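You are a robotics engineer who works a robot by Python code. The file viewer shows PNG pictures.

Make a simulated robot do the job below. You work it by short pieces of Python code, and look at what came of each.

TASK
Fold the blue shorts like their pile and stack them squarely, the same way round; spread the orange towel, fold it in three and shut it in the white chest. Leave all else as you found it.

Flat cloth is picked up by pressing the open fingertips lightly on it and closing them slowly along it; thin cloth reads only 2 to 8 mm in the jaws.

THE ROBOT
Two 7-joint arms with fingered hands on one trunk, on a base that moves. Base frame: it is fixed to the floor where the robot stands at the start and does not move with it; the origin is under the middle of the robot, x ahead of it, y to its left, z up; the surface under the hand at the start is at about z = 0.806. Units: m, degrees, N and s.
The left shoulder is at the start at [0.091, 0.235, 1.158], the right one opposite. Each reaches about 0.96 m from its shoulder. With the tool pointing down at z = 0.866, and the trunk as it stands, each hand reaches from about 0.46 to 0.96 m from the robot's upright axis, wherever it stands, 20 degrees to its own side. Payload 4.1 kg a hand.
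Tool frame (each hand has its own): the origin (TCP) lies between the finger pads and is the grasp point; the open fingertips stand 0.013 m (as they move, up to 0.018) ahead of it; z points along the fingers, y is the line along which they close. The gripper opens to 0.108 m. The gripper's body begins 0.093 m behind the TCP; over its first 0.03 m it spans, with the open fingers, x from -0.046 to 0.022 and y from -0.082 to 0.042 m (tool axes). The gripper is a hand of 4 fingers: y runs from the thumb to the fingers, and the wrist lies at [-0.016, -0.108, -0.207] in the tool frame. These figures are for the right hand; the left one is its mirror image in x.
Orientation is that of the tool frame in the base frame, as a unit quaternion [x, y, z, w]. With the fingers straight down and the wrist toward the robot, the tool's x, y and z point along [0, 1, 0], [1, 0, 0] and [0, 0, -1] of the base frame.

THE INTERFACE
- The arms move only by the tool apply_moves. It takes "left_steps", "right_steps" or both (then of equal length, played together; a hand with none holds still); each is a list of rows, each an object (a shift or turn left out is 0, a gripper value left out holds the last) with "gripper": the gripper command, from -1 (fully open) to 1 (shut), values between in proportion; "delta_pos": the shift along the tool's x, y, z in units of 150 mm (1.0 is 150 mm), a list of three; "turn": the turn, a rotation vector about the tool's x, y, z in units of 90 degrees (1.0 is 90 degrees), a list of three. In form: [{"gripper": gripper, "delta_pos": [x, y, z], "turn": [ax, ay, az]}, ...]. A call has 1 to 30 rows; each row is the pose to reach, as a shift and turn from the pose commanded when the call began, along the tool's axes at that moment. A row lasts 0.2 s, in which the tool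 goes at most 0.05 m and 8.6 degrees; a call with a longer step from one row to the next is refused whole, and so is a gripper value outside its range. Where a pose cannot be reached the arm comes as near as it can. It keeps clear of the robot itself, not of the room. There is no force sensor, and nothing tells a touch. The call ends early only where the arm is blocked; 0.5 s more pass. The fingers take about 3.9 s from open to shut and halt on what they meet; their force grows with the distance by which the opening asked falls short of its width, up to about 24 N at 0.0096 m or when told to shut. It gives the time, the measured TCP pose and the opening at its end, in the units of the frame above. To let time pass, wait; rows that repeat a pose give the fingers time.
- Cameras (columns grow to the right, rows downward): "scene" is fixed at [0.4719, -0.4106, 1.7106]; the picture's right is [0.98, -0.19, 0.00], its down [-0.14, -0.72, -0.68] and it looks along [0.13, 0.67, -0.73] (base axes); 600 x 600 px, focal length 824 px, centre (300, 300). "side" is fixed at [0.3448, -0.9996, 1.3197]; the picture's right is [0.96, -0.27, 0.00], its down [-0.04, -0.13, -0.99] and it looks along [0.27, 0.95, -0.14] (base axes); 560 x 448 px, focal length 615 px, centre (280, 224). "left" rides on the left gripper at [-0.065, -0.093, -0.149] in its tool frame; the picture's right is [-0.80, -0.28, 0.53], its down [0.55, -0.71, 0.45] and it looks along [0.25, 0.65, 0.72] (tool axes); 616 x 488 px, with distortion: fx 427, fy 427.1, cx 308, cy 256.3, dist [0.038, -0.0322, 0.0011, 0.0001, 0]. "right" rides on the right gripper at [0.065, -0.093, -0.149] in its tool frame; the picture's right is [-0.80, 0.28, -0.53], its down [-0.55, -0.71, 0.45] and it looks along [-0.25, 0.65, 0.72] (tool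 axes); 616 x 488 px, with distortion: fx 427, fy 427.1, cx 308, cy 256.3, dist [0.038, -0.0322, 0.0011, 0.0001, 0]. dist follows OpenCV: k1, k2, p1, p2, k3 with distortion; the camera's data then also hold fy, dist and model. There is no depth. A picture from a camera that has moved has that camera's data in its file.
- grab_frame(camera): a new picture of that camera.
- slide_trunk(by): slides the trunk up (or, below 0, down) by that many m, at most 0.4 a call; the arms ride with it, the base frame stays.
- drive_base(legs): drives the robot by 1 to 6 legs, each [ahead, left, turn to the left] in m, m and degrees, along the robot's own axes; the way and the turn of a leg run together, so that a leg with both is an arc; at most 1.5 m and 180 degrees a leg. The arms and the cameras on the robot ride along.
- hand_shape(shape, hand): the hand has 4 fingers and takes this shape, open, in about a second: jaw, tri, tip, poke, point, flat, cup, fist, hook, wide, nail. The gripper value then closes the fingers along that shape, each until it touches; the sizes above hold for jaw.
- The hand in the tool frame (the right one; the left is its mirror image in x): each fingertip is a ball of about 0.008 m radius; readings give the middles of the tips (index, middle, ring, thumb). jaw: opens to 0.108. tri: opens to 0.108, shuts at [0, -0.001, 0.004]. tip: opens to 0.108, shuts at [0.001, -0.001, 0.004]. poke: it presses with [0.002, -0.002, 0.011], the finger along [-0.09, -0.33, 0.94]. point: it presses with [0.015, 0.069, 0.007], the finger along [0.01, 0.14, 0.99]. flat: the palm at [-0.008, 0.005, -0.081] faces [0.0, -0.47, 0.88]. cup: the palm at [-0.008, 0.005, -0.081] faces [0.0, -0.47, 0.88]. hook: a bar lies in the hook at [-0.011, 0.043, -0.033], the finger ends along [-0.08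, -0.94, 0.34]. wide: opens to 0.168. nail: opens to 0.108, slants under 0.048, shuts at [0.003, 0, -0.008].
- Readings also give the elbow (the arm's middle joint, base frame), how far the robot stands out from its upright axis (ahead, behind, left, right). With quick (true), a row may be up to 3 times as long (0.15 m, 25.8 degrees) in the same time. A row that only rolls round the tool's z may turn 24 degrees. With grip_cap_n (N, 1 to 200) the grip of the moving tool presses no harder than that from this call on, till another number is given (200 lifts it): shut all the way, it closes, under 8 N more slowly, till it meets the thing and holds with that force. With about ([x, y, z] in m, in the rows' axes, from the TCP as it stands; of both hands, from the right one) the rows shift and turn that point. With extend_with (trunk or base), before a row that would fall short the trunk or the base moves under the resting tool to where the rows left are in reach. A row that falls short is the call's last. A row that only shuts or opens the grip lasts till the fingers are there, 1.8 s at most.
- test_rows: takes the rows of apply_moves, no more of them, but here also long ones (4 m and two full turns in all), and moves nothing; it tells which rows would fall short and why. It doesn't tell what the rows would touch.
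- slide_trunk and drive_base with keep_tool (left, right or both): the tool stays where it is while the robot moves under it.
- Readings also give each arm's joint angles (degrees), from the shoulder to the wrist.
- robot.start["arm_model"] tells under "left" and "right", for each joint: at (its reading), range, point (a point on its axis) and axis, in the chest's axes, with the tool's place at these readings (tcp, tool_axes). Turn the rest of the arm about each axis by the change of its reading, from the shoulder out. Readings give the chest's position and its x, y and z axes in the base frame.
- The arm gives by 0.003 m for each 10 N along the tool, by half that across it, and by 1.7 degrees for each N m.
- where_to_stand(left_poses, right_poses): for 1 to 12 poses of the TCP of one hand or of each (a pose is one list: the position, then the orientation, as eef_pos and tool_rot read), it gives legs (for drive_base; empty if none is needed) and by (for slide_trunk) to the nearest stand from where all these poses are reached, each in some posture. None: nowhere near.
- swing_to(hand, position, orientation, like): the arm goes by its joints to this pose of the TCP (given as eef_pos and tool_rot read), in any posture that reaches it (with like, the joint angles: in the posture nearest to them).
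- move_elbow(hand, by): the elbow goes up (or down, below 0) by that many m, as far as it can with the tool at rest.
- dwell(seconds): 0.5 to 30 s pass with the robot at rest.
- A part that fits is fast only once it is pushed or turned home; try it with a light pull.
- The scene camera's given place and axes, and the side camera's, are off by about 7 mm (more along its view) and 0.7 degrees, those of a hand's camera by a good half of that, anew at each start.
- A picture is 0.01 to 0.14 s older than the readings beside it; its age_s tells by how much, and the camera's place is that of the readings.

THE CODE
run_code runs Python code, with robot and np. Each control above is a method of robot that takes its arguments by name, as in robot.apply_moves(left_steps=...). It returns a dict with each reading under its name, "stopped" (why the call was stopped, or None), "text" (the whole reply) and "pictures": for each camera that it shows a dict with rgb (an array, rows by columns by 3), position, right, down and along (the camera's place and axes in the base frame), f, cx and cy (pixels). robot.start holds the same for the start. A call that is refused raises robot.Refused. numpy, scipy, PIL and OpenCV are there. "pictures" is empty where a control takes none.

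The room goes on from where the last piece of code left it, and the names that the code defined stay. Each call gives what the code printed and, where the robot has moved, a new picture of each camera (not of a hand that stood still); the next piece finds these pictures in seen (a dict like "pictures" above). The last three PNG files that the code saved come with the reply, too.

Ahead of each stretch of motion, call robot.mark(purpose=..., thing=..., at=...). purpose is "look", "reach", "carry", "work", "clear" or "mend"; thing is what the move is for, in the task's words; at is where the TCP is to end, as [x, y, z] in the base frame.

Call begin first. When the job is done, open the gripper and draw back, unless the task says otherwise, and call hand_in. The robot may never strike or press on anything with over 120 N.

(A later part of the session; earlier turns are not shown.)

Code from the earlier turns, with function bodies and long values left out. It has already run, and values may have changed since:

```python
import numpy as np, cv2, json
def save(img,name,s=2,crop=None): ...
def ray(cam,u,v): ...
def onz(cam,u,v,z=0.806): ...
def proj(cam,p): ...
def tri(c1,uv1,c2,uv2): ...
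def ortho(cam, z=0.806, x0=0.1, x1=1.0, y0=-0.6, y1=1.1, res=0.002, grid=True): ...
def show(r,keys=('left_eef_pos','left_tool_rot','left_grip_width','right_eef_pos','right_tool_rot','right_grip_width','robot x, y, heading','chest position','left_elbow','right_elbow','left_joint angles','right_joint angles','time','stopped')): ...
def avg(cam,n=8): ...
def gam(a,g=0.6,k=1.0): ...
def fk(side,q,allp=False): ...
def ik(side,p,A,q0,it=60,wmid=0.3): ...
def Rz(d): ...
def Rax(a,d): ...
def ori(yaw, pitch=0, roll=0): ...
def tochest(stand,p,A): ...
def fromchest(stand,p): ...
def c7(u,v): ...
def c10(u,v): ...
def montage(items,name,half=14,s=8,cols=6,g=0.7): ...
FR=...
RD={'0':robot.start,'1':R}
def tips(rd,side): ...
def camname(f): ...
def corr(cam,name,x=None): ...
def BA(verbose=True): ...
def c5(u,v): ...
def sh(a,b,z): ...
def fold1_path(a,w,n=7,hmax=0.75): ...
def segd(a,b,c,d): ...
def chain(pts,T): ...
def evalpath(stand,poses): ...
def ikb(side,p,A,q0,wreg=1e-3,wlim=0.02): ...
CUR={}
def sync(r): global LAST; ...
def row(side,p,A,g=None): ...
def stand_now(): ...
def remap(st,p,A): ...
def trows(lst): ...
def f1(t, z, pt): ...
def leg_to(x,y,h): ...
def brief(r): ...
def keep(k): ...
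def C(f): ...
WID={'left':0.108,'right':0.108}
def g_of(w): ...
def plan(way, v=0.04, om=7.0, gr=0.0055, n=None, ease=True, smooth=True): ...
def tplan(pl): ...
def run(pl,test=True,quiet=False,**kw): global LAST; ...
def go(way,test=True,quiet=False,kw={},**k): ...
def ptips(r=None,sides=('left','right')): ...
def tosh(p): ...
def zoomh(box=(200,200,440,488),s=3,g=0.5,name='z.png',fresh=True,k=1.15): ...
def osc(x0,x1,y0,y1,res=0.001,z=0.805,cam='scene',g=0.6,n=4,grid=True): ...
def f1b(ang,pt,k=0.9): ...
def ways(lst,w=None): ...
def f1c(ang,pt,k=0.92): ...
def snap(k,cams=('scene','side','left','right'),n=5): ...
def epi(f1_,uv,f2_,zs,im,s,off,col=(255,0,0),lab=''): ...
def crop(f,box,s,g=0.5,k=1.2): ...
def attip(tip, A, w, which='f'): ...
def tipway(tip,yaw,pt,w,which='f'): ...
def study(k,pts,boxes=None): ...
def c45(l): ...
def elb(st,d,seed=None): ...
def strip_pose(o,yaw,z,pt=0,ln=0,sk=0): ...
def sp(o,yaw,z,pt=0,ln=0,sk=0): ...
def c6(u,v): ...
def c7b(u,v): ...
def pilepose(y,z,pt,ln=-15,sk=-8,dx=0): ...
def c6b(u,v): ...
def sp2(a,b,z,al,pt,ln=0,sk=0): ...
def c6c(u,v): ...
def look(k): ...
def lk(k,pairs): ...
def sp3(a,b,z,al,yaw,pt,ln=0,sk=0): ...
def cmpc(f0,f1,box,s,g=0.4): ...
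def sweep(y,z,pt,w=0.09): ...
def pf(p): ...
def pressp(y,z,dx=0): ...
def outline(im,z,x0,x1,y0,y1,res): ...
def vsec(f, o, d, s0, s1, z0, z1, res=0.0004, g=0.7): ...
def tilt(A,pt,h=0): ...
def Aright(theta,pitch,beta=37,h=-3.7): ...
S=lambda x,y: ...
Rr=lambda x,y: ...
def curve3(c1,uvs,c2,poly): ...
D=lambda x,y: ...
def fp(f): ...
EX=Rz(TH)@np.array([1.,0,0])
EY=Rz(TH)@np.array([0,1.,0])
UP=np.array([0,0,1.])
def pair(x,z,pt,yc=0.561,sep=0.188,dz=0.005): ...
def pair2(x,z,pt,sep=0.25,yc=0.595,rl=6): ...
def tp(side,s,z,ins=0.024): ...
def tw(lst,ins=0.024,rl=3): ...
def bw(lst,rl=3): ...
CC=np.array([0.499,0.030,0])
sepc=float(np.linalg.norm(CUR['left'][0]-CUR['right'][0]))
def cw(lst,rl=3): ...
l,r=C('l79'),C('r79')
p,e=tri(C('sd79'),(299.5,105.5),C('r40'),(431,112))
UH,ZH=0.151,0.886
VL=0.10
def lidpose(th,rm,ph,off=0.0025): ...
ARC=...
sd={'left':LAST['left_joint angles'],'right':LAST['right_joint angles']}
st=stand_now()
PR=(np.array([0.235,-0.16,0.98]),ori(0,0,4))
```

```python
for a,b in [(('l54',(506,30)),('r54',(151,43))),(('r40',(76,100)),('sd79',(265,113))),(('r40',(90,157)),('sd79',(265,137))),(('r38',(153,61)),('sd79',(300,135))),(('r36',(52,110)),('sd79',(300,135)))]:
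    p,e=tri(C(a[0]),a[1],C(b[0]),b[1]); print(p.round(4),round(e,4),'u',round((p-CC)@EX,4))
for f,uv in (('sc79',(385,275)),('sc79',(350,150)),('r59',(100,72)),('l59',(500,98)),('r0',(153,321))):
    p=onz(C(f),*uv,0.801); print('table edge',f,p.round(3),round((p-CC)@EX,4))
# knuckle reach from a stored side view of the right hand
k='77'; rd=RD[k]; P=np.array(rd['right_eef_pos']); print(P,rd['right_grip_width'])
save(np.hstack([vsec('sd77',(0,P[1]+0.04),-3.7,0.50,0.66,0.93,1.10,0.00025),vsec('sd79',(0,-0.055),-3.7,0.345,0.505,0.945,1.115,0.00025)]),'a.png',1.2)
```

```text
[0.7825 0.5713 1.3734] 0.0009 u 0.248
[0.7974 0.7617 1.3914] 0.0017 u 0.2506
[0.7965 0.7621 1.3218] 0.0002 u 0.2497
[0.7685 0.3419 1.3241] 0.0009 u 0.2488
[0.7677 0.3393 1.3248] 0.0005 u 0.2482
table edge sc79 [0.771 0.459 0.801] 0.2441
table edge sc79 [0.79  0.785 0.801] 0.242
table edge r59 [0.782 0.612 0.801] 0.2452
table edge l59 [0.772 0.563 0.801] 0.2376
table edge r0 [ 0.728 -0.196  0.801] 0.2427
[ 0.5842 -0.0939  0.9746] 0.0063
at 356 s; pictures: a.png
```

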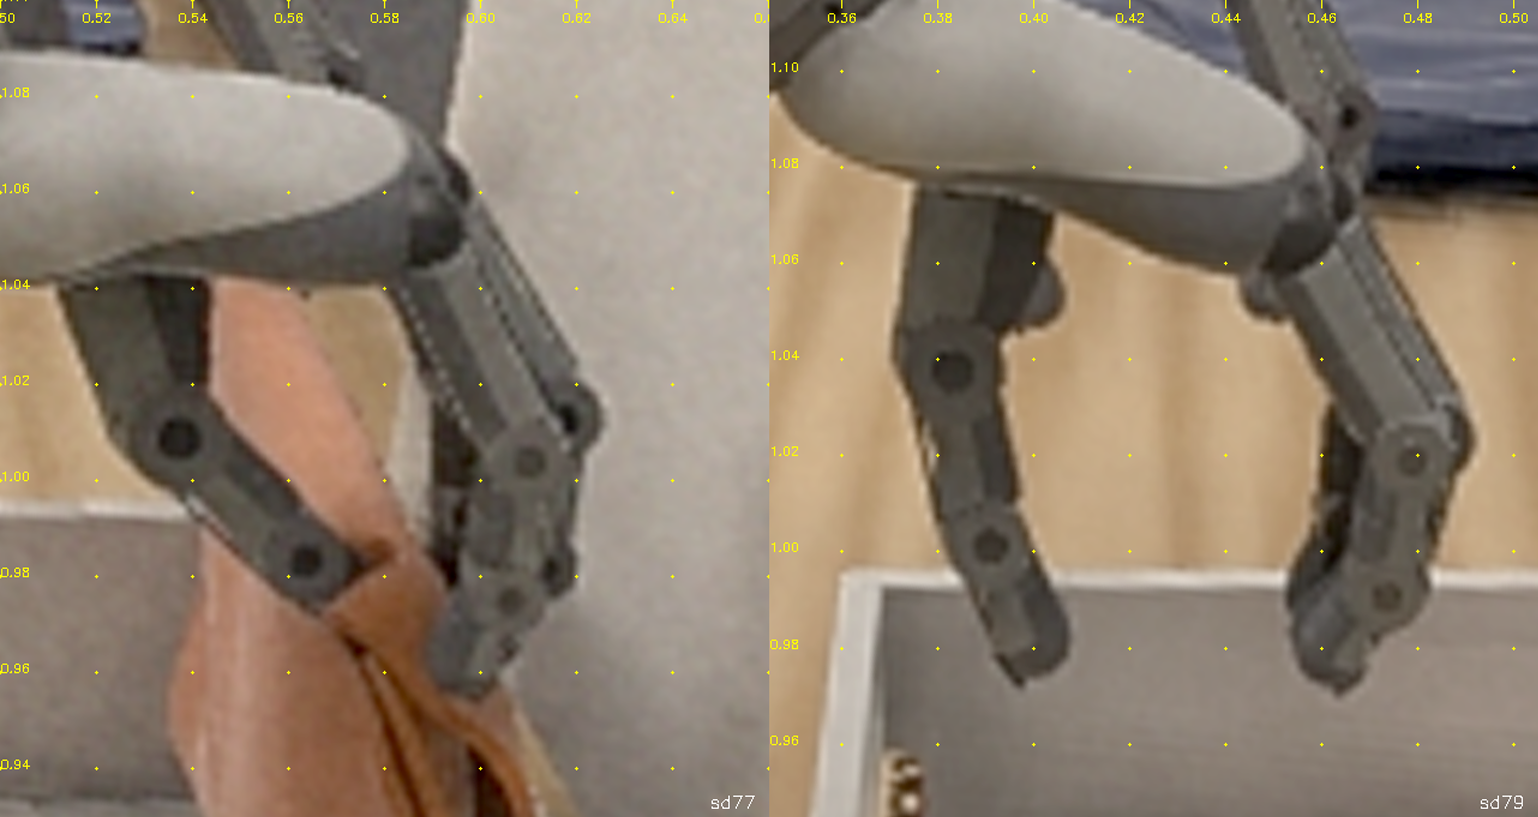

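```python
PR=(np.array([0.275,-0.20,1.02]),ori(-3,-3,4)); print(elb(stand_now(),{'right':PR},{'right':LAST['right_joint angles']}))
AH=ori(-3.7,32,0); wA=0.024
ftip=CC+EX*0.2205+EY*VL+UP*1.180
PG=attip(ftip,AH,wA,'f'); print(PG, 'thumb u,z',((PG+AH@np.array([0,-wA/2-0.0078,0.003])-CC)@np.stack([EX,UP],1)).round(4))
robot.mark(purpose='reach',thing='white chest',at=[float(v) for v in PG])
way={'left':[(np.array([0.53,0.145,1.14]),ori(-3.7,18,-2),0.034),(np.array([0.64,0.125,1.232]),ori(-3.7,29,0),wA),(PG+UP*0.05,AH,wA)],
     'right':[(np.array([0.35,-0.14,1.008]),ori(-3,1,3),0.05),(np.array([0.29,-0.19,1.018]),PR[1],0.055),(PR[0],PR[1],0.055)]}
go(way,v=0.032,om=5)
snap(80,n=3)
save(np.hstack([vsec(f,(0,0.162),-3.7,0.62,0.78,1.12,1.30,0.00025,0.8) for f in ('sd80','sc80')]),'a.png',1.2)
```

```text
[('r', 0.0, 1, [34, 66, -36, 143, 47, -89, 72], [-0.01, -0.5, 1.13])]
[0.7066 0.1168 1.1729] thumb u,z [0.1864 1.1599]
rows 14
left [0.7068, 0.1164, 1.2226] w 0.0238 cmd-meas [-0.0002  0.0004  0.0003] q [78.1, 26.5, -49.3, 64.1, 19.0, -58.6, 55.9] elb [0.254, 0.343, 1.216]
right [0.2749, -0.1997, 1.0196] w 0.0532 cmd-meas [ 0.0001 -0.0003  0.0004] q [35.5, 68.5, -38.4, 143.3, 46.1, -86.4, 74.2] elb [-0.014, -0.5, 1.148]
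base [-0.2333, 0.0812, -3.4] chest z 1.2433 t 360.1 stopped None
["left joints allow a turn about the tool's z of: [70.0, -60.0]", "right joints allow a turn about the tool's z of: [80.0, -250.0]"]
at 360 s; pictures: scene, right, left, side, a.png
```

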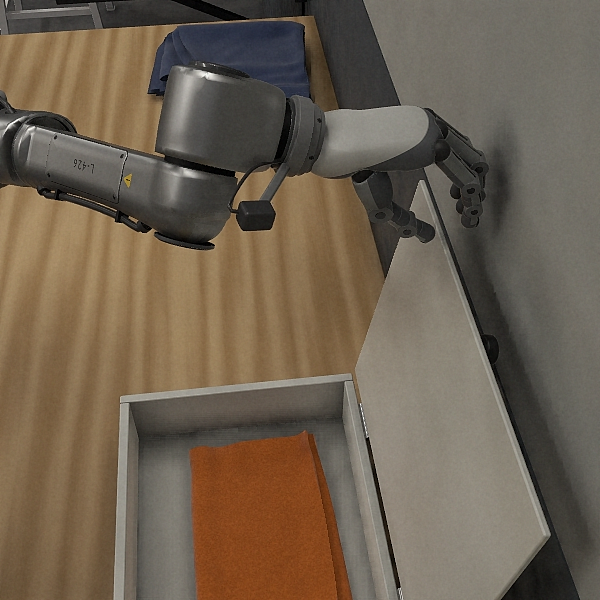

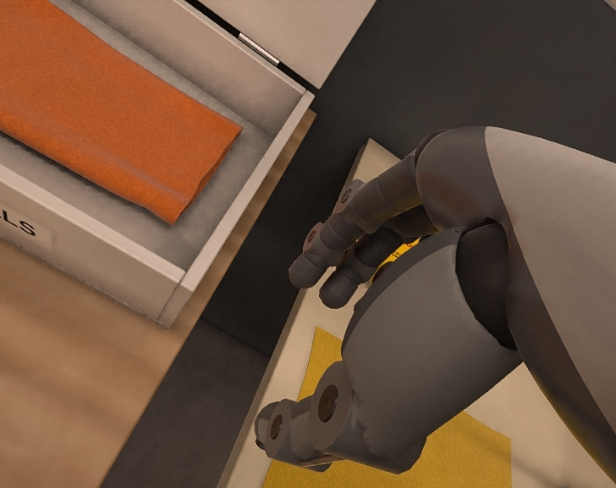

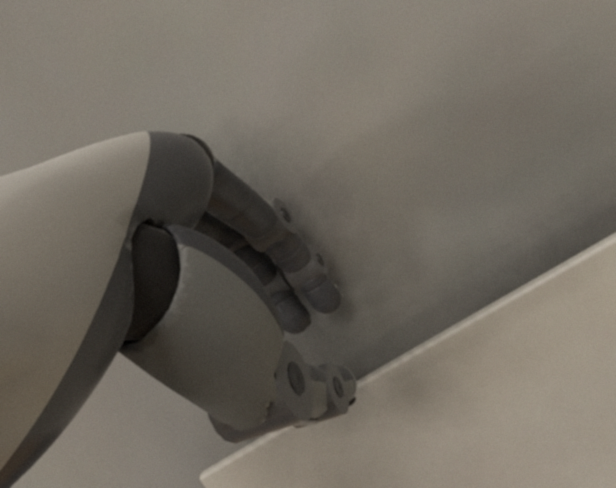

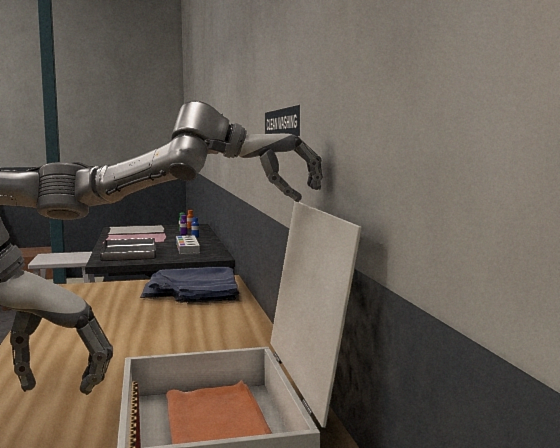

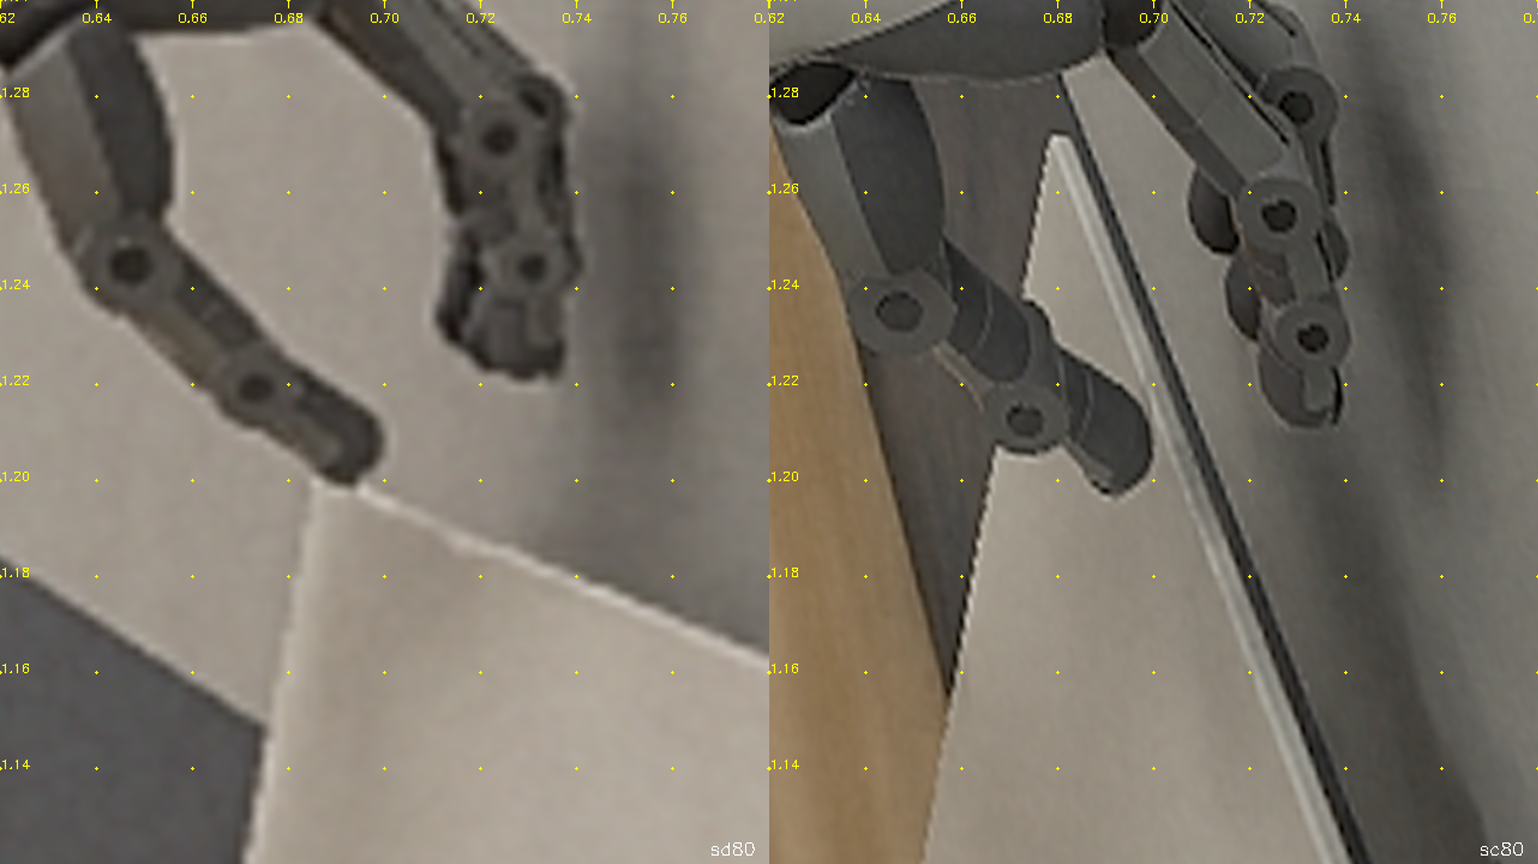

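```python
print(CUR, WID)
print(PG, VL, UH, ZH, CC, EX, EY)
for a in [(99.7,0.2865,32),(85,0.288,33),(70,0.291,36),(55,0.293,39),(40,0.294,42),(25,0.296,46),(12,0.297,49),(6,0.2973,51),(0,0.2973,52)]:
    P,A=lidpose(*a); print(a, P.round(4))
snap(81,('scene','side','left'),1) if False else None
```

```text
{'left': [array([0.7066, 0.1168, 1.2229]), array([[ 0.0645,  0.8463,  0.5288],
       [ 0.9979, -0.0547, -0.0342],
       [ 0.    ,  0.5299, -0.848 ]])], 'right': [array([ 0.275, -0.2  ,  1.02 ]), array([[ 0.0522,  0.9975, -0.0486],
       [ 0.9962, -0.0486,  0.0723],
       [ 0.0698, -0.0522, -0.9962]])]} {'left': np.float64(0.024), 'right': np.float64(0.055)}
[0.7066 0.1168 1.1729] 0.1 0.151 0.886 [0.499 0.03  0.   ] [ 0.9979 -0.0645  0.    ] [0.0645 0.9979 0.    ]
(99.7, 0.2865, 32) [0.7049 0.1169 1.171 ]
(85, 0.288, 33) [0.6317 0.1216 1.1761]
(70, 0.291, 36) [0.5571 0.1265 1.1631]
(55, 0.293, 39) [0.4883 0.1309 1.1302]
(40, 0.294, 42) [0.4307 0.1346 1.0795]
(25, 0.296, 46) [0.387  0.1375 1.0158]
(12, 0.297, 49) [0.3641 0.1389 0.9525]
(6, 0.2973, 51) [0.3586 0.1393 0.9218]
(0, 0.2973, 52) [0.3567 0.1394 0.8907]
at 360 s; pictures: none, as the robot has not moved
```

```python
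robot.mark(purpose="reach",thing="lid of the white chest",at=[float(x) for x in PG])
r=go({'left':[(PG,AH,0.024)]},v=0.10)
r=go({'left':[(PG,AH,0.016)]})
snap(81,('scene','side','left'),2)
print(ptips())
```

```text
rows 2
left [0.7058, 0.117, 1.1727] w 0.0238 cmd-meas [ 0.0008 -0.0002  0.0002] q [73.5, 25.5, -49.7, 64.7, 14.4, -56.3, 58.4] elb [0.248, 0.346, 1.183]
right [0.2746, -0.1997, 1.0198] w 0.0532 cmd-meas [ 0.0004 -0.0003  0.0002] q [35.4, 68.5, -38.3, 143.3, 46.1, -86.4, 74.2] elb [-0.015, -0.5, 1.148]
base [-0.2333, 0.0812, -3.4] chest z 1.2434 t 361.1 stopped None
["left joints allow a turn about the tool's z of: [70.0, -60.0]"]
rows 3
left [0.7063, 0.1169, 1.1728] w 0.0163 cmd-meas [ 0.0003 -0.0001  0.0001] q [73.6, 25.5, -49.7, 64.5, 14.5, -56.3, 58.3] elb [0.248, 0.346, 1.184]
right [0.2748, -0.1996, 1.0197] w 0.0532 cmd-meas [ 0.0002 -0.0004  0.0003] q [35.4, 68.5, -38.4, 143.3, 46.1, -86.4, 74.2] elb [-0.014, -0.5, 1.148]
base [-0.2333, 0.0812, -3.4] chest z 1.2434 t 362.5 stopped None
["left joints allow a turn about the tool's z of: [70.0, -60.0]"]
left tool [[-0.0089, 0.0152, 0.004], [0.01, 0.0163, 0.0039], [0.027, 0.0164, -0.0002], [-0.0005, -0.0158, 0.0031]] z [1.1775 1.1782 1.1818 1.1618]
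right tool [[0.0094, 0.0335, 0.0039], [-0.0101, 0.0348, 0.0037], [-0.0283, 0.0354, 0.0007], [-0.0035, -0.0349, 0.0028]] z [1.015  1.0137 1.0153 1.0183]
None
at 362 s; pictures: scene, left, side
```

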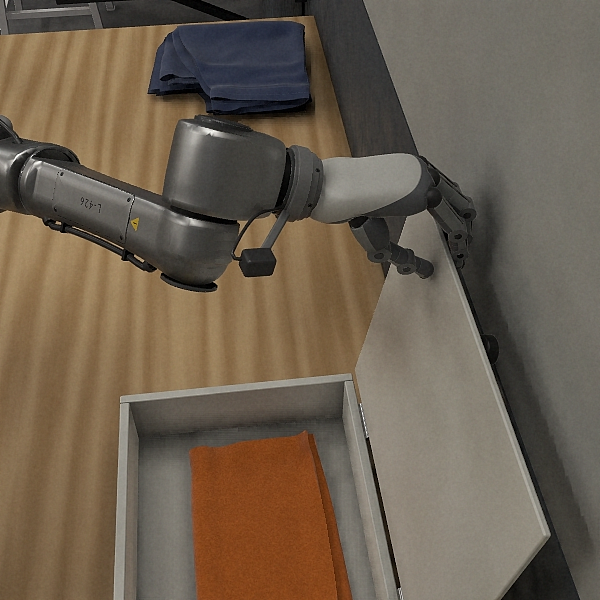

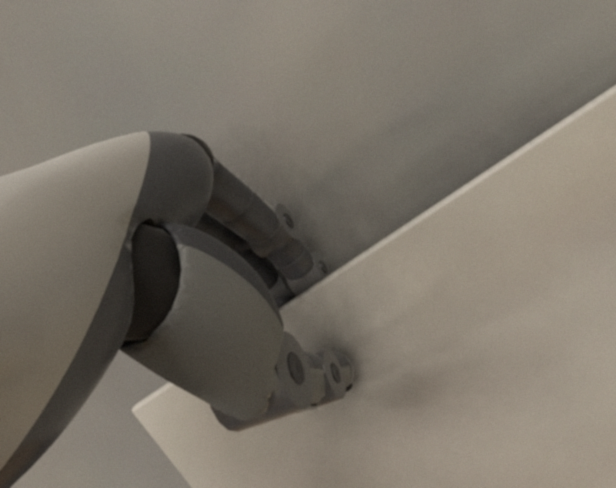

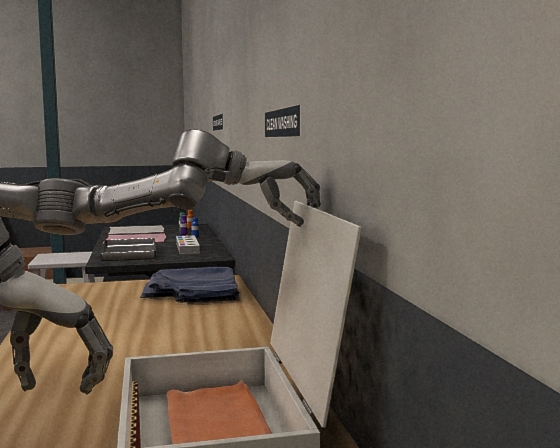

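```python
from PIL import Image
im=Image.fromarray(FR['sd81']['rgb']).crop((100,330,340,448)).resize((1200,590),Image.LANCZOS); im.save('a.png')
im=Image.fromarray(FR['sd81']['rgb']).crop((230,140,370,260)).resize((980,840),Image.LANCZOS); im.save('b.png')
```

```text
at 362 s; pictures: a.png, b.png
```

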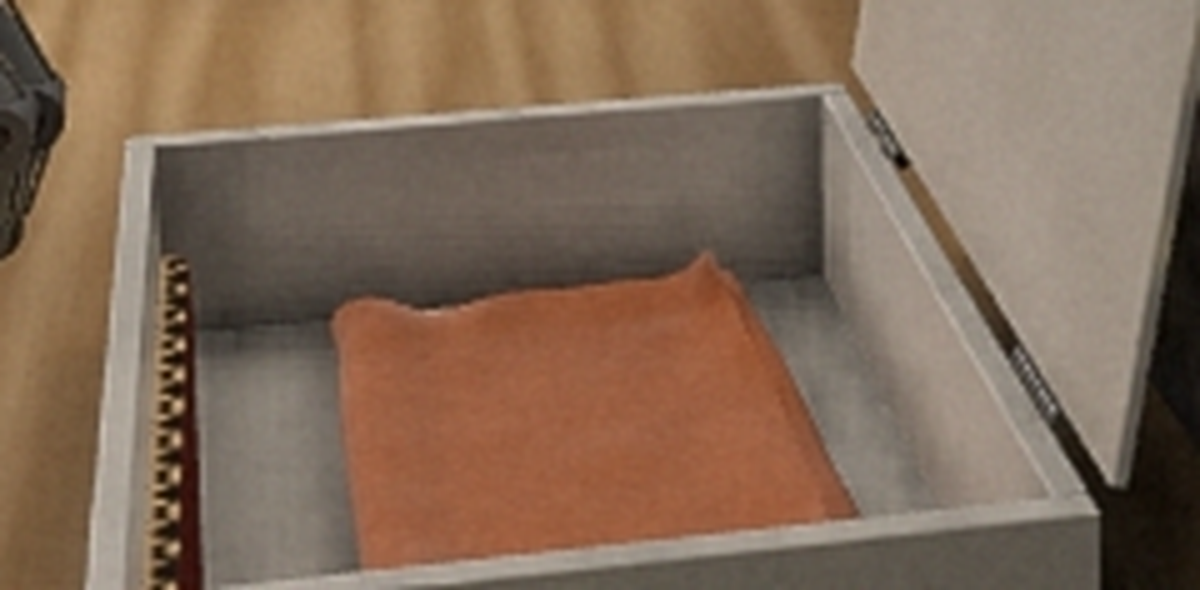

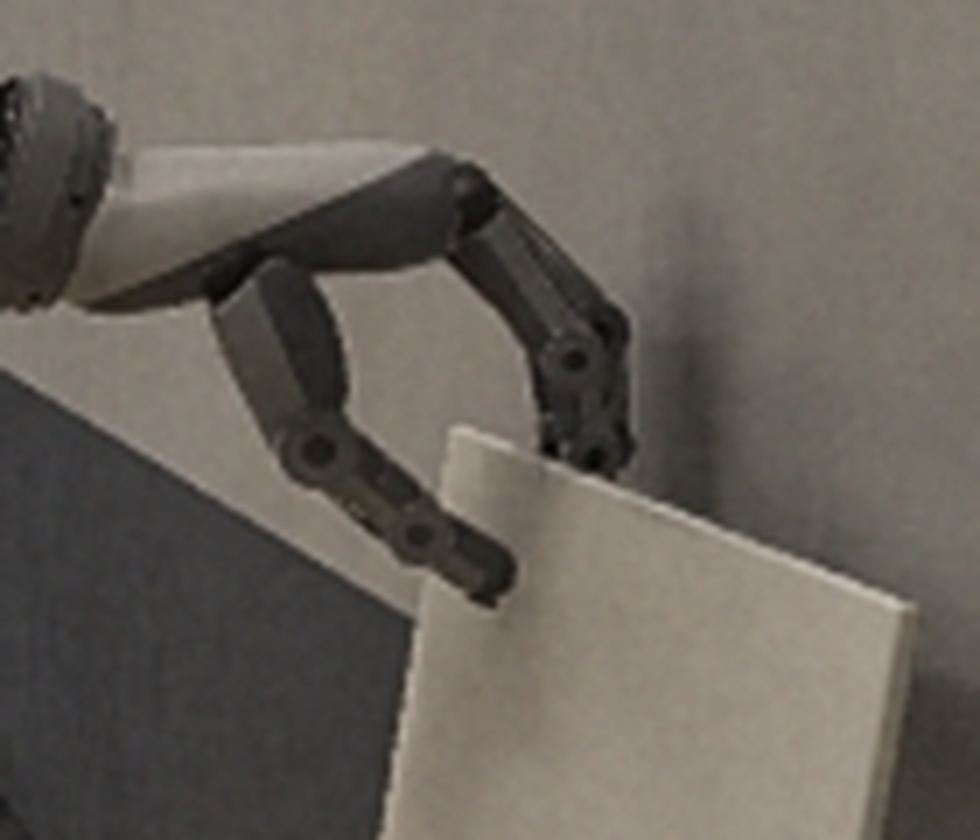

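```python
print([k for k in FR if k.startswith('sd')][:10])
s0=robot.start['pictures']['side']['rgb']
a=Image.fromarray(s0).crop((100,330,340,448)).resize((1200,590),Image.LANCZOS); a.save('a.png')
print([k for k in FR if k[0] in 'lr'][-30:])
```

```text
['sd0', 'sd1', 'sd2', 'sd3', 'sd4', 'sd5', 'sd6', 'sd7', 'sd8', 'sd9']
['r64', 'l66', 'r66', 'l67', 'r67', 'l68', 'r68', 'l69', 'r69', 'l70', 'r70', 'l71', 'r71', 'l72', 'r72', 'l73', 'r73', 'l74', 'r74', 'l75', 'r75', 'l76', 'r76', 'l78', 'r78', 'l79', 'r79', 'l80', 'r80', 'l81']
at 362 s; pictures: a.png
```

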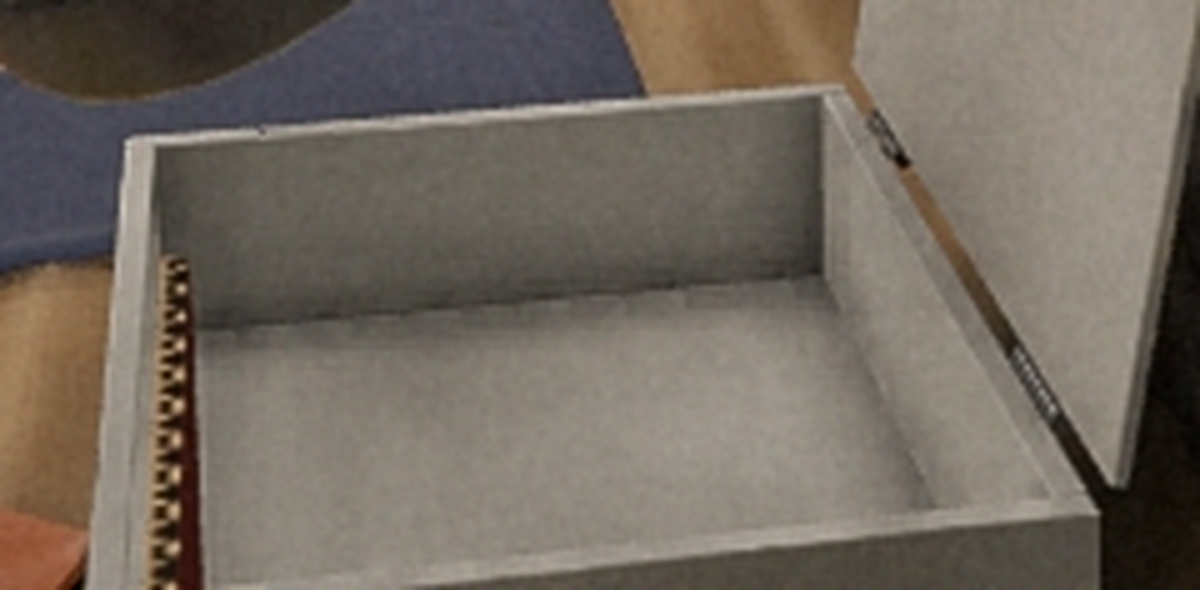

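```python
arc=[(92,0.287,32.5),(85,0.288,33),(77,0.2895,34.5),(70,0.291,36),(62,0.292,37.5),(55,0.293,39),(47,0.2935,40.5),(40,0.294,42)]
W=[(*lidpose(*a),0.016) for a in arc]
robot.mark(purpose="work",thing="lid of the white chest",at=[float(x) for x in lidpose(0,0.2973,52)[0]])
r=go({'left':W},v=0.14)
snap(82,('scene','side','left'),2)
print(ptips())
```

```text
rows 8
left [0.4296, 0.1352, 1.0785] w 0.0161 cmd-meas [ 0.0011 -0.0006  0.001 ] q [43.3, 36.0, -56.8, 123.4, -18.6, -85.2, 73.9] elb [0.144, 0.469, 1.032]
right [0.2749, -0.1992, 1.0198] w 0.0532 cmd-meas [ 0.0001 -0.0008  0.0002] q [35.5, 68.4, -38.4, 143.1, 46.2, -86.3, 74.1] elb [-0.014, -0.5, 1.147]
base [-0.2333, 0.0812, -3.4] chest z 1.2432 t 364.6 stopped None
["left joints allow a turn about the tool's z of: [110.0, -80.0]"]
left tool [[-0.0089, 0.0152, 0.004], [0.01, 0.0163, 0.0039], [0.0267, 0.0162, 0.0001], [0.0006, -0.0192, 0.0029]] z [1.0857 1.0864 1.0891 1.0636]
right tool [[0.0094, 0.0335, 0.0039], [-0.0101, 0.0348, 0.0037], [-0.0283, 0.0354, 0.0007], [-0.0035, -0.0349, 0.0028]] z [1.015  1.0137 1.0154 1.0184]
None
at 365 s; pictures: scene, left, side
```

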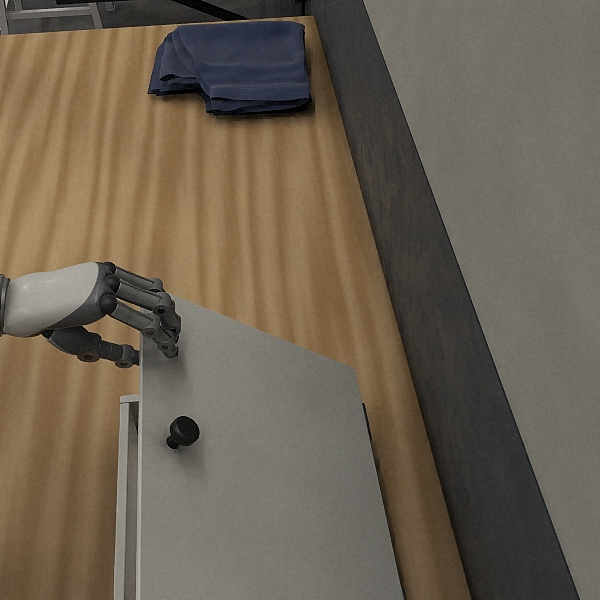

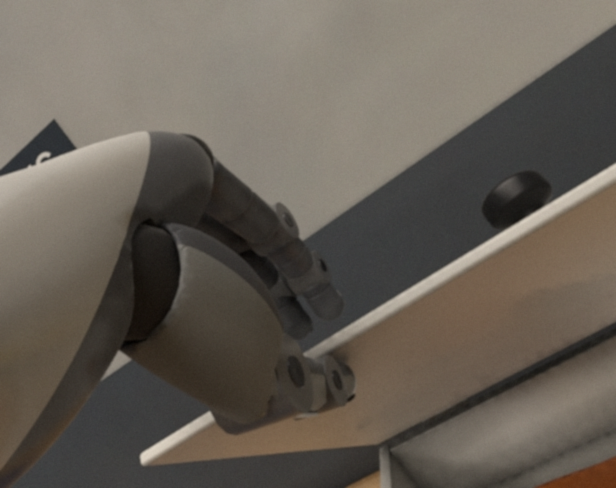

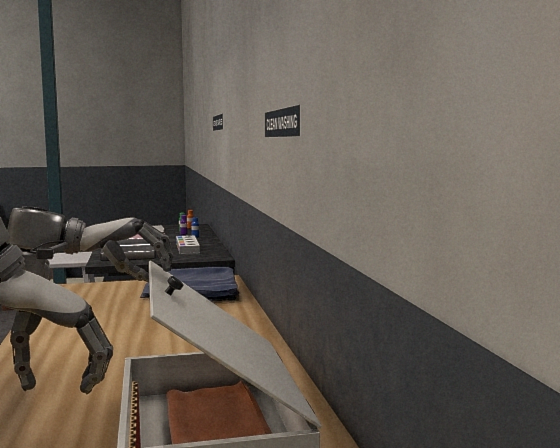

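```python
im=Image.fromarray(FR['l82']['rgb']).crop((200,240,460,460)).resize((1040,880),Image.LANCZOS); im.save('a.png')
im=Image.fromarray(FR['sd82']['rgb']).crop((90,210,230,340)).resize((980,910),Image.LANCZOS); im.save('b.png')
im=Image.fromarray(FR['sc82']['rgb']).crop((60,260,220,420)).resize((960,960),Image.LANCZOS); im.save('c.png')
```

```text
at 365 s; pictures: a.png, b.png, c.png
```

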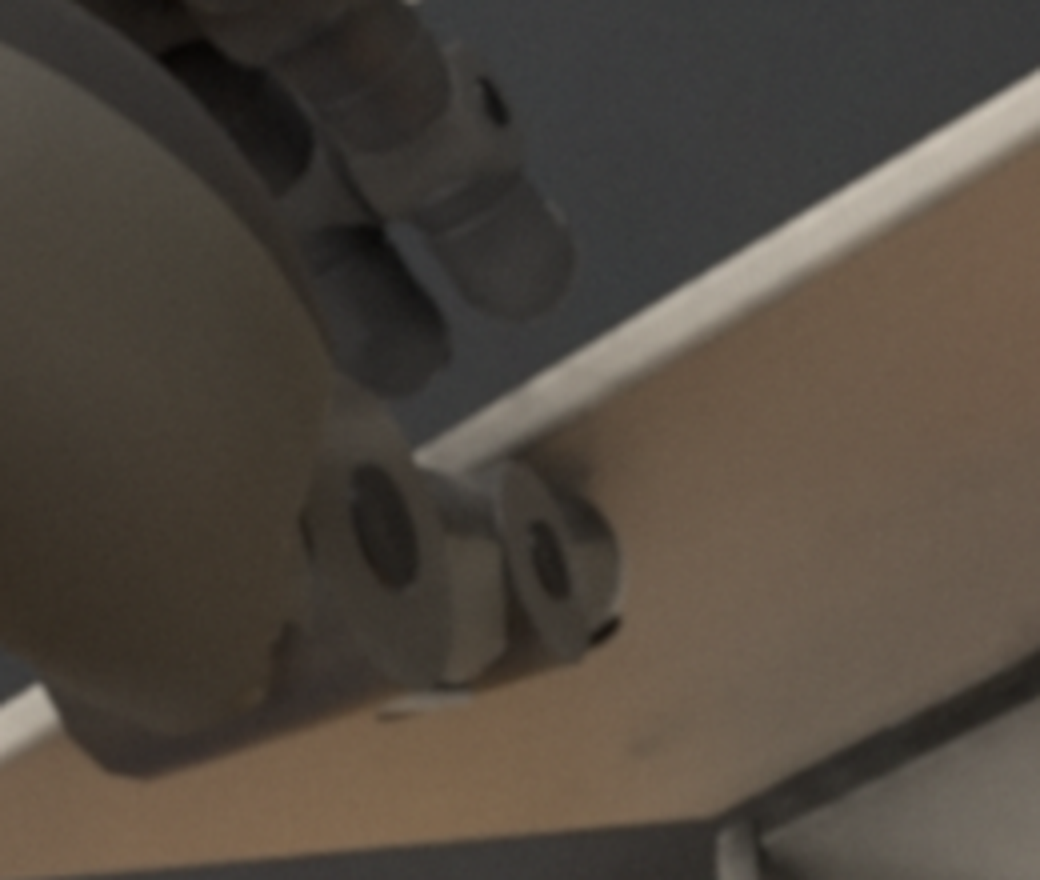

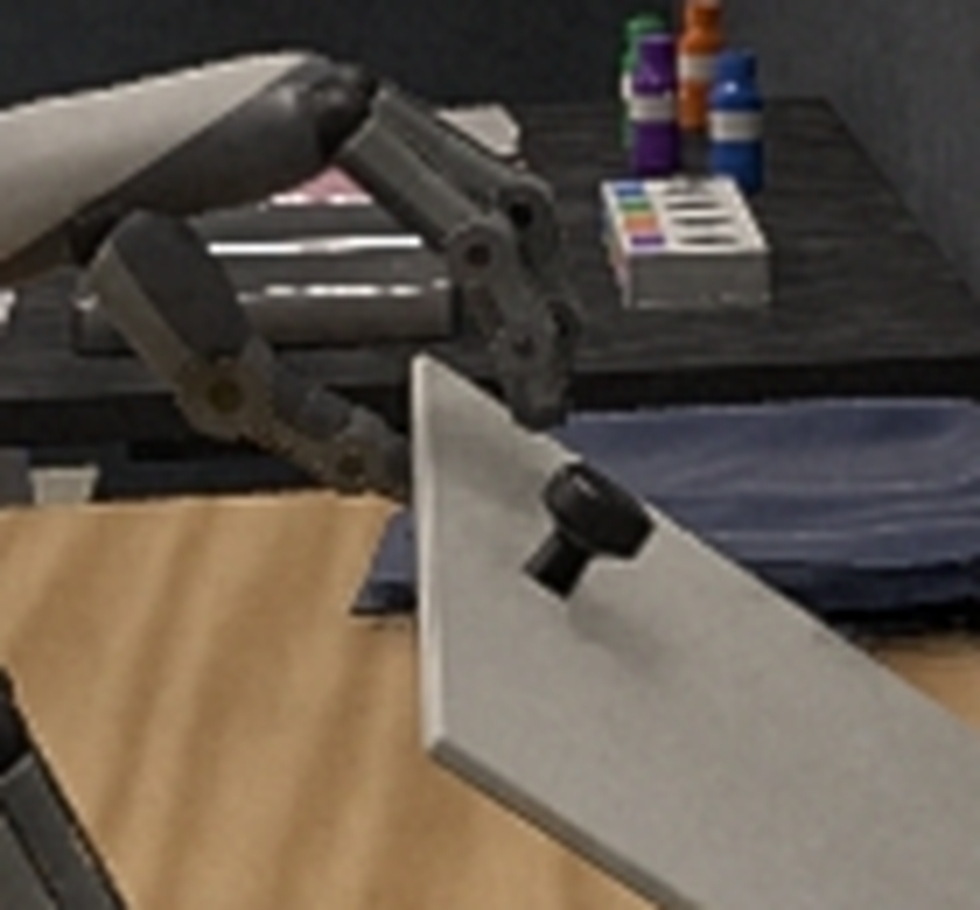

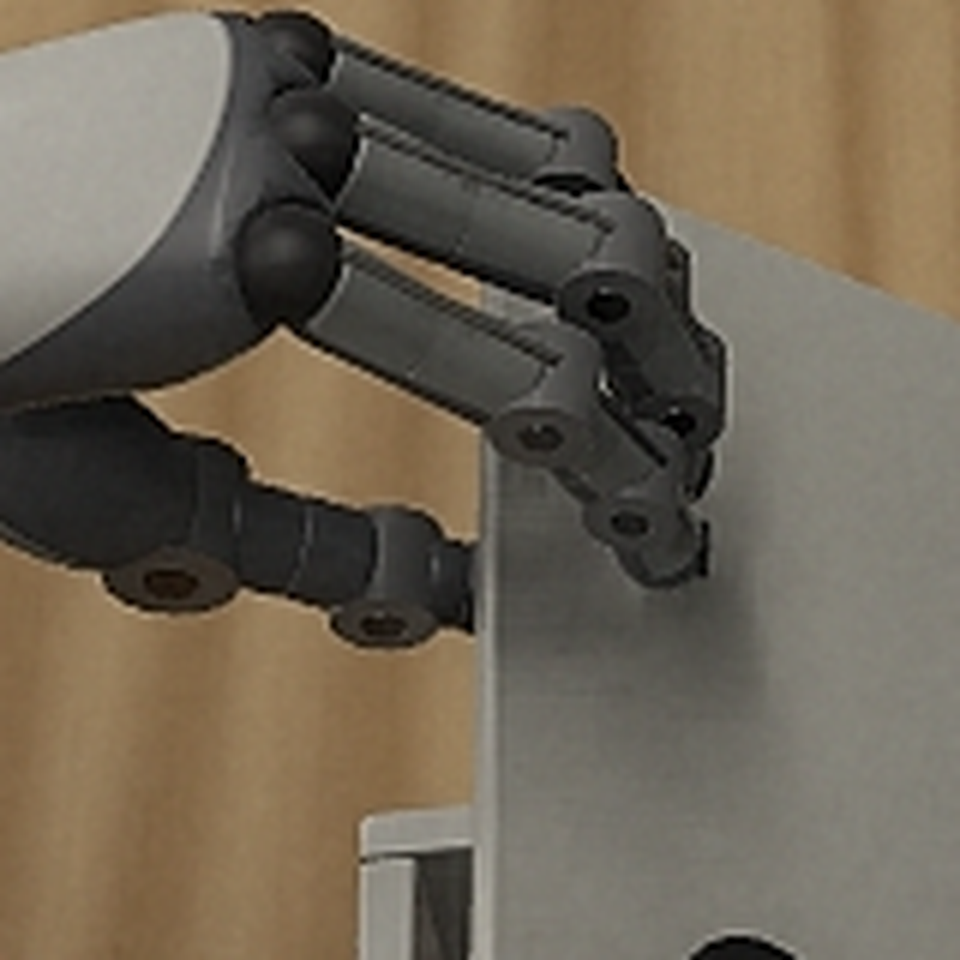

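```python
def uz(P): P=np.asarray(P); return np.array([(P-CC)@EX,P[2]])
def line2d(f,uv):
    c=C(f); o=np.array(c['position']); d=ray(c,*uv); return uz(o),np.array([d@EX,d[2]])
def isect(ls):
    A=[];b=[]
    for o,d in ls:
        n=np.array([-d[1],d[0]]);n/=np.linalg.norm(n);A.append(n);b.append(n@o)
    A=np.array(A);b=np.array(b);x=np.linalg.lstsq(A,b,rcond=None)[0];return x,(A@x-b)
ls=[line2d('l82',(460,276.5)),line2d('l82',(330,351)),line2d('sc82',(139.2,360)),line2d('sd82',(149,280))]
x,res=isect(ls);print(x,res)
H=np.array([UH,ZH]);d=x-H;print(np.linalg.norm(d),np.degrees(np.arctan2(d[1],-d[0])))
T=tips(LAST,'left')
for t in T:
    q=uz(t)-H; th=np.arctan2(d[1],-d[0]); e=np.array([-np.cos(th),np.sin(th)]); n=np.array([np.sin(th),np.cos(th)])
    print(uz(t).round(4),'r',(q@e).round(4),'n',(q@n).round(4))
```

```text
[-0.0936  1.0766] [ 0.0006 -0.0005  0.0003 -0.0003]
0.3100394271168266 37.92339921822865
[-0.0621  1.0857] r 0.2908 n 0.0266
[-0.0613  1.0864] r 0.2906 n 0.0276
[-0.0638  1.0891] r 0.2943 n 0.0282
[-0.0885  1.0636] r 0.298 n -0.0071
at 365 s; pictures: none, as the robot has not moved
```

```python
TH=np.array([0.0006,-0.020,0.003])
def thpose(th,r,ph,nn=-0.0073):
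    t=np.radians(th); e=-EX*np.cos(t)+UP*np.sin(t); n=EX*np.sin(t)+UP*np.cos(t)
    A=ori(-3.7,ph,0); c=CC+EX*UH+EY*VL+UP*ZH+e*r+n*nn
    return c-A@TH,A
arc=[(31,0.2985,44),(24,0.2995,46),(17,0.301,48),(11,0.3025,50),(6,0.304,51)]
for a in arc+[(0,0.3055,52)]: print(a,thpose(*a)[0].round(4))
W=[(*thpose(*a),0.016) for a in arc]
r=go({'left':W},v=0.12)
snap(83,('scene','side','left'),2)
print(ptips()); print([uz(t).round(4) for t in tips(LAST,'left')])
```

```text
(31, 0.2985, 44) [0.4093 0.1354 1.0495]
(24, 0.2995, 46) [0.3918 0.1365 1.0176]
(17, 0.301, 48) [0.3779 0.1374 0.9839]
(11, 0.3025, 50) [0.3689 0.138  0.9538]
(6, 0.304, 51) [0.3639 0.1383 0.9279]
(0, 0.3055, 52) [0.3612 0.1385 0.8963]
rows 5
left [0.3635, 0.1386, 0.9268] w 0.0163 cmd-meas [ 0.0004 -0.0003  0.0011] q [26.3, 35.8, -69.5, 112.0, -53.1, -74.5, 94.0] elb [0.047, 0.493, 0.96]
right [0.2748, -0.1989, 1.0199] w 0.0532 cmd-meas [ 0.0002 -0.0011  0.0001] q [35.5, 68.4, -38.5, 143.1, 46.1, -86.4, 74.1] elb [-0.014, -0.499, 1.147]
base [-0.2333, 0.0812, -3.4] chest z 1.2436 t 366.1 stopped None
["left joints allow a turn about the tool's z of: [150.0, -90.0]"]
left tool [[-0.0089, 0.0152, 0.004], [0.01, 0.0163, 0.0039], [0.0267, 0.0162, 0.0001], [0.0004, -0.0164, 0.0028]] z [0.9361 0.937  0.9393 0.9123]
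right tool [[0.0094, 0.0335, 0.0039], [-0.0101, 0.0348, 0.0037], [-0.0283, 0.0354, 0.0007], [-0.0035, -0.0349, 0.0028]] z [1.0151 1.0139 1.0156 1.0185]
None
[array([-0.1296,  0.9361]), array([-0.1289,  0.937 ]), array([-0.1318,  0.9393]), array([-0.1504,  0.9123])]
at 366 s; pictures: scene, left, side
```

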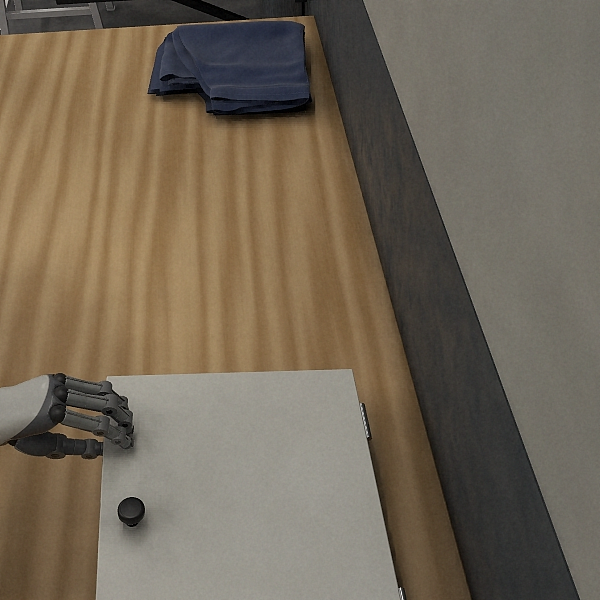

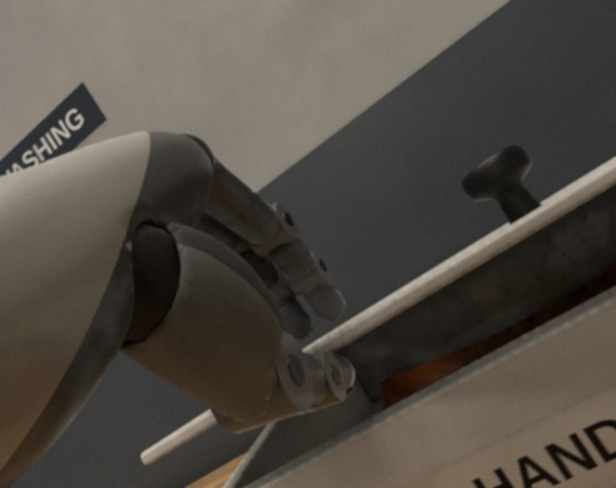

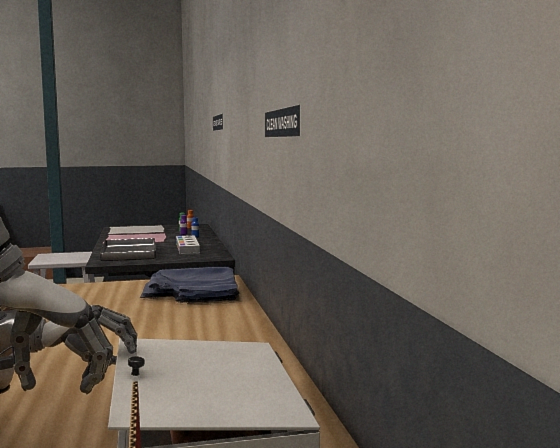

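```python
im=Image.fromarray(gam(FR['l83']['rgb'],0.7,1.05)).crop((260,240,520,460)).resize((1040,880),Image.LANCZOS); im.save('a.png')
im=Image.fromarray(FR['sc83']['rgb']).crop((30,350,190,510)).resize((960,960),Image.LANCZOS); im.save('c.png')
im=Image.fromarray(FR['sd83']['rgb']).crop((80,320,200,448)).resize((840,896),Image.LANCZOS); im.save('b.png')
```

```text
at 366 s; pictures: a.png, c.png, b.png
```

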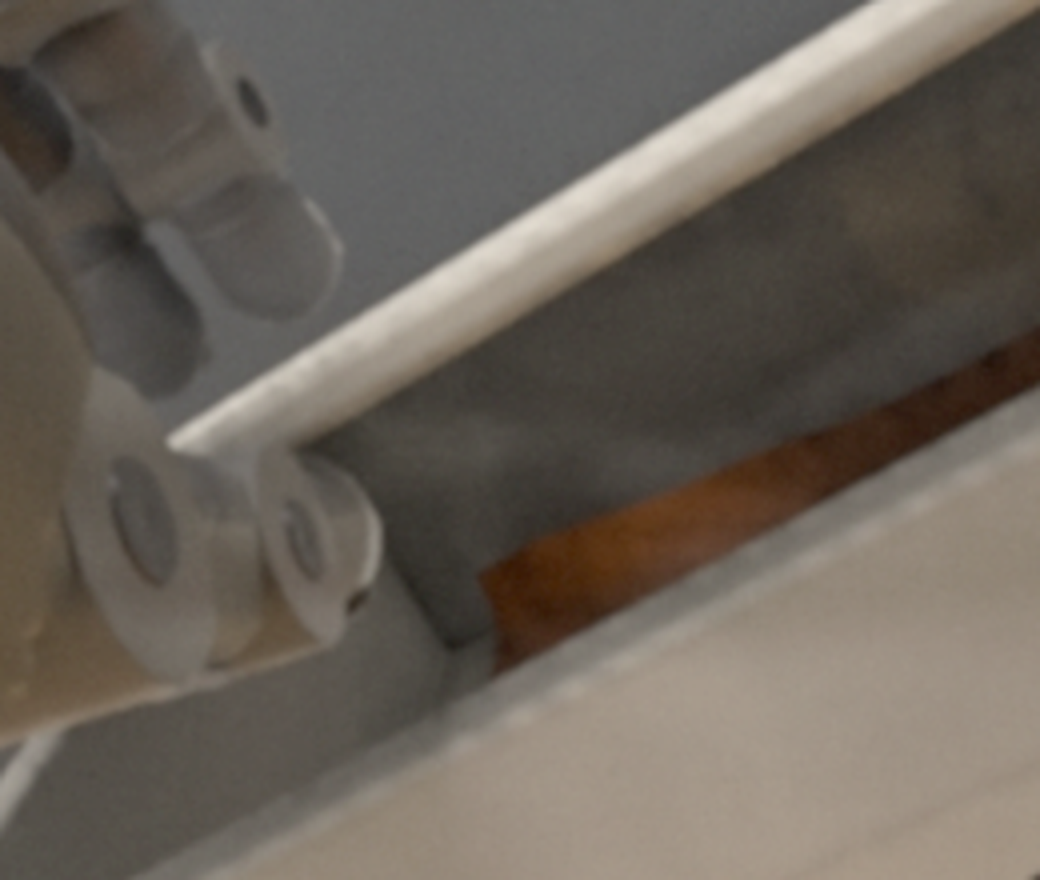

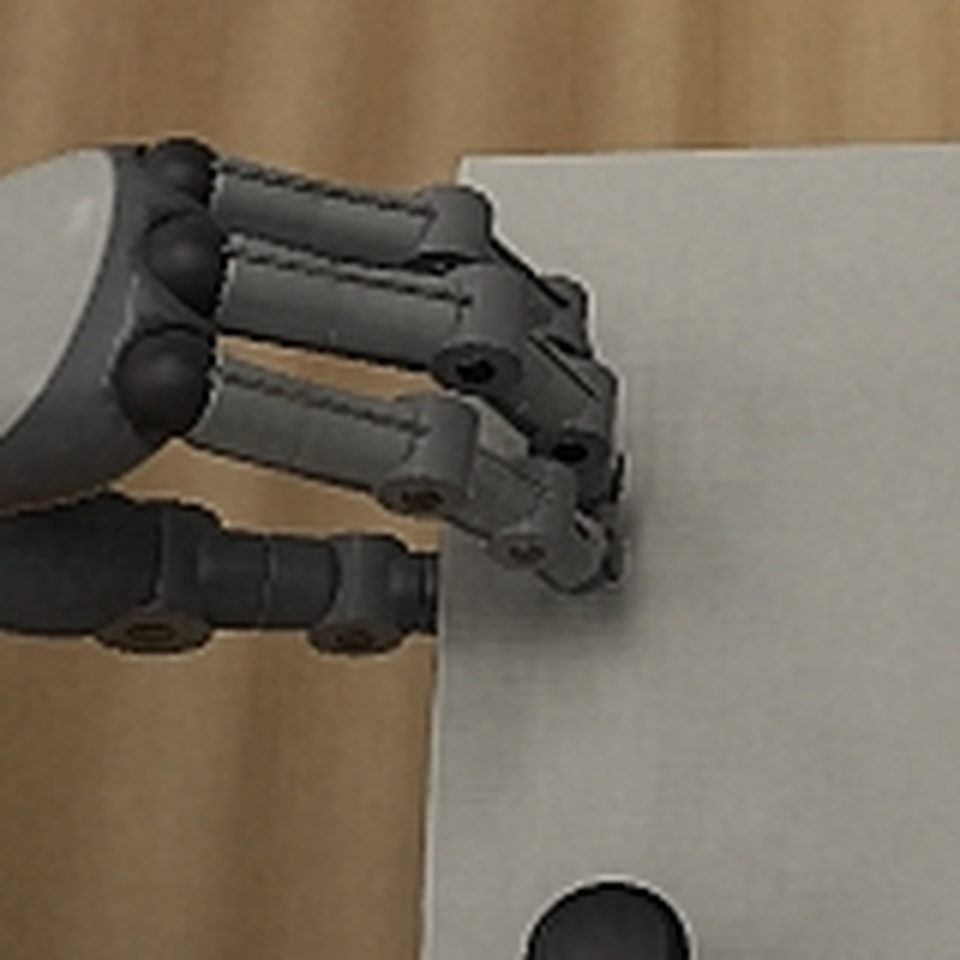

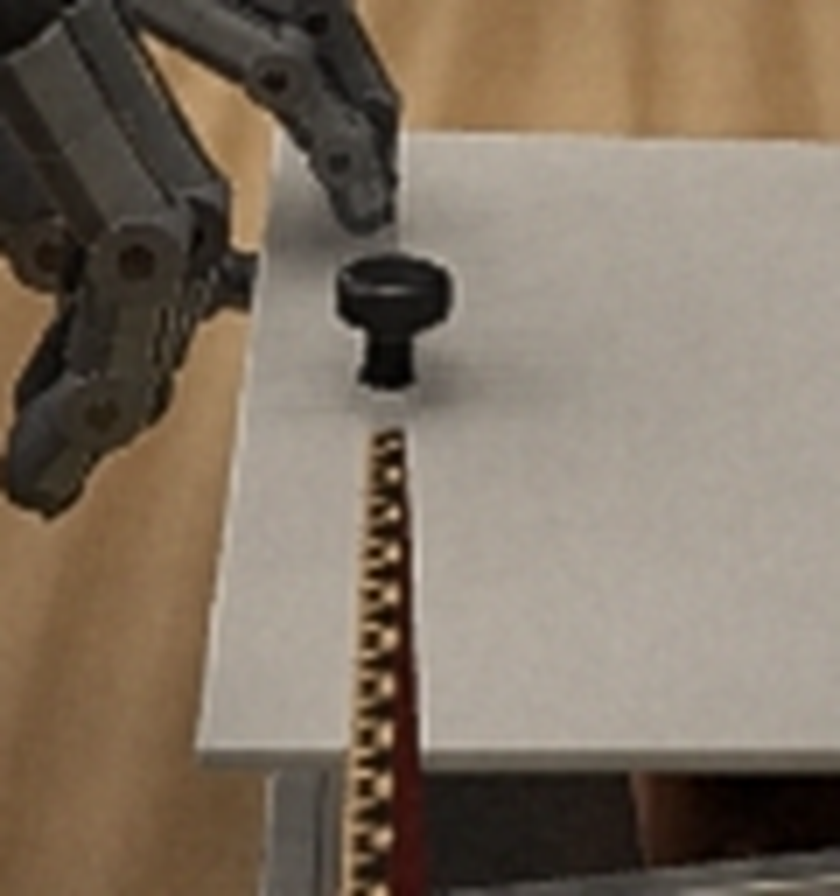

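```python
x,res=isect([line2d('l83',(260+600/4,240+268/4)),line2d('sc83',(30+437/6,350+600/6)),line2d('sd83',(80+196/7,320+760/7))]);print('lip',x,res, np.linalg.norm(x-H))
# wall outer top edge: left cam + earlier scene / side pictures
x2,res=isect([line2d('l83',(260+640/4,240+660/4)),line2d('sc81',(119,420)),line2d('sd81',(100+128/5,330+140/5))]);print('wall',x2,res)
x2,res=isect([line2d('l83',(260+640/4,240+660/4)),line2d('sc82',(60+360/6,260+900/6))]);print('wall',x2,res)
print([uz(t).round(4) for t in tips(LAST,'left')])
```

```text
lip [-0.1564  0.9209] [ 0.      0.0008 -0.0008] 0.30932498813652237
wall [-0.1458  0.8843] [ 0.0001  0.001  -0.001 ]
wall [-0.146   0.8843] [ 0. -0.]
[array([-0.1296,  0.9361]), array([-0.1289,  0.937 ]), array([-0.1318,  0.9393]), array([-0.1504,  0.9123])]
at 366 s; pictures: none, as the robot has not moved
```

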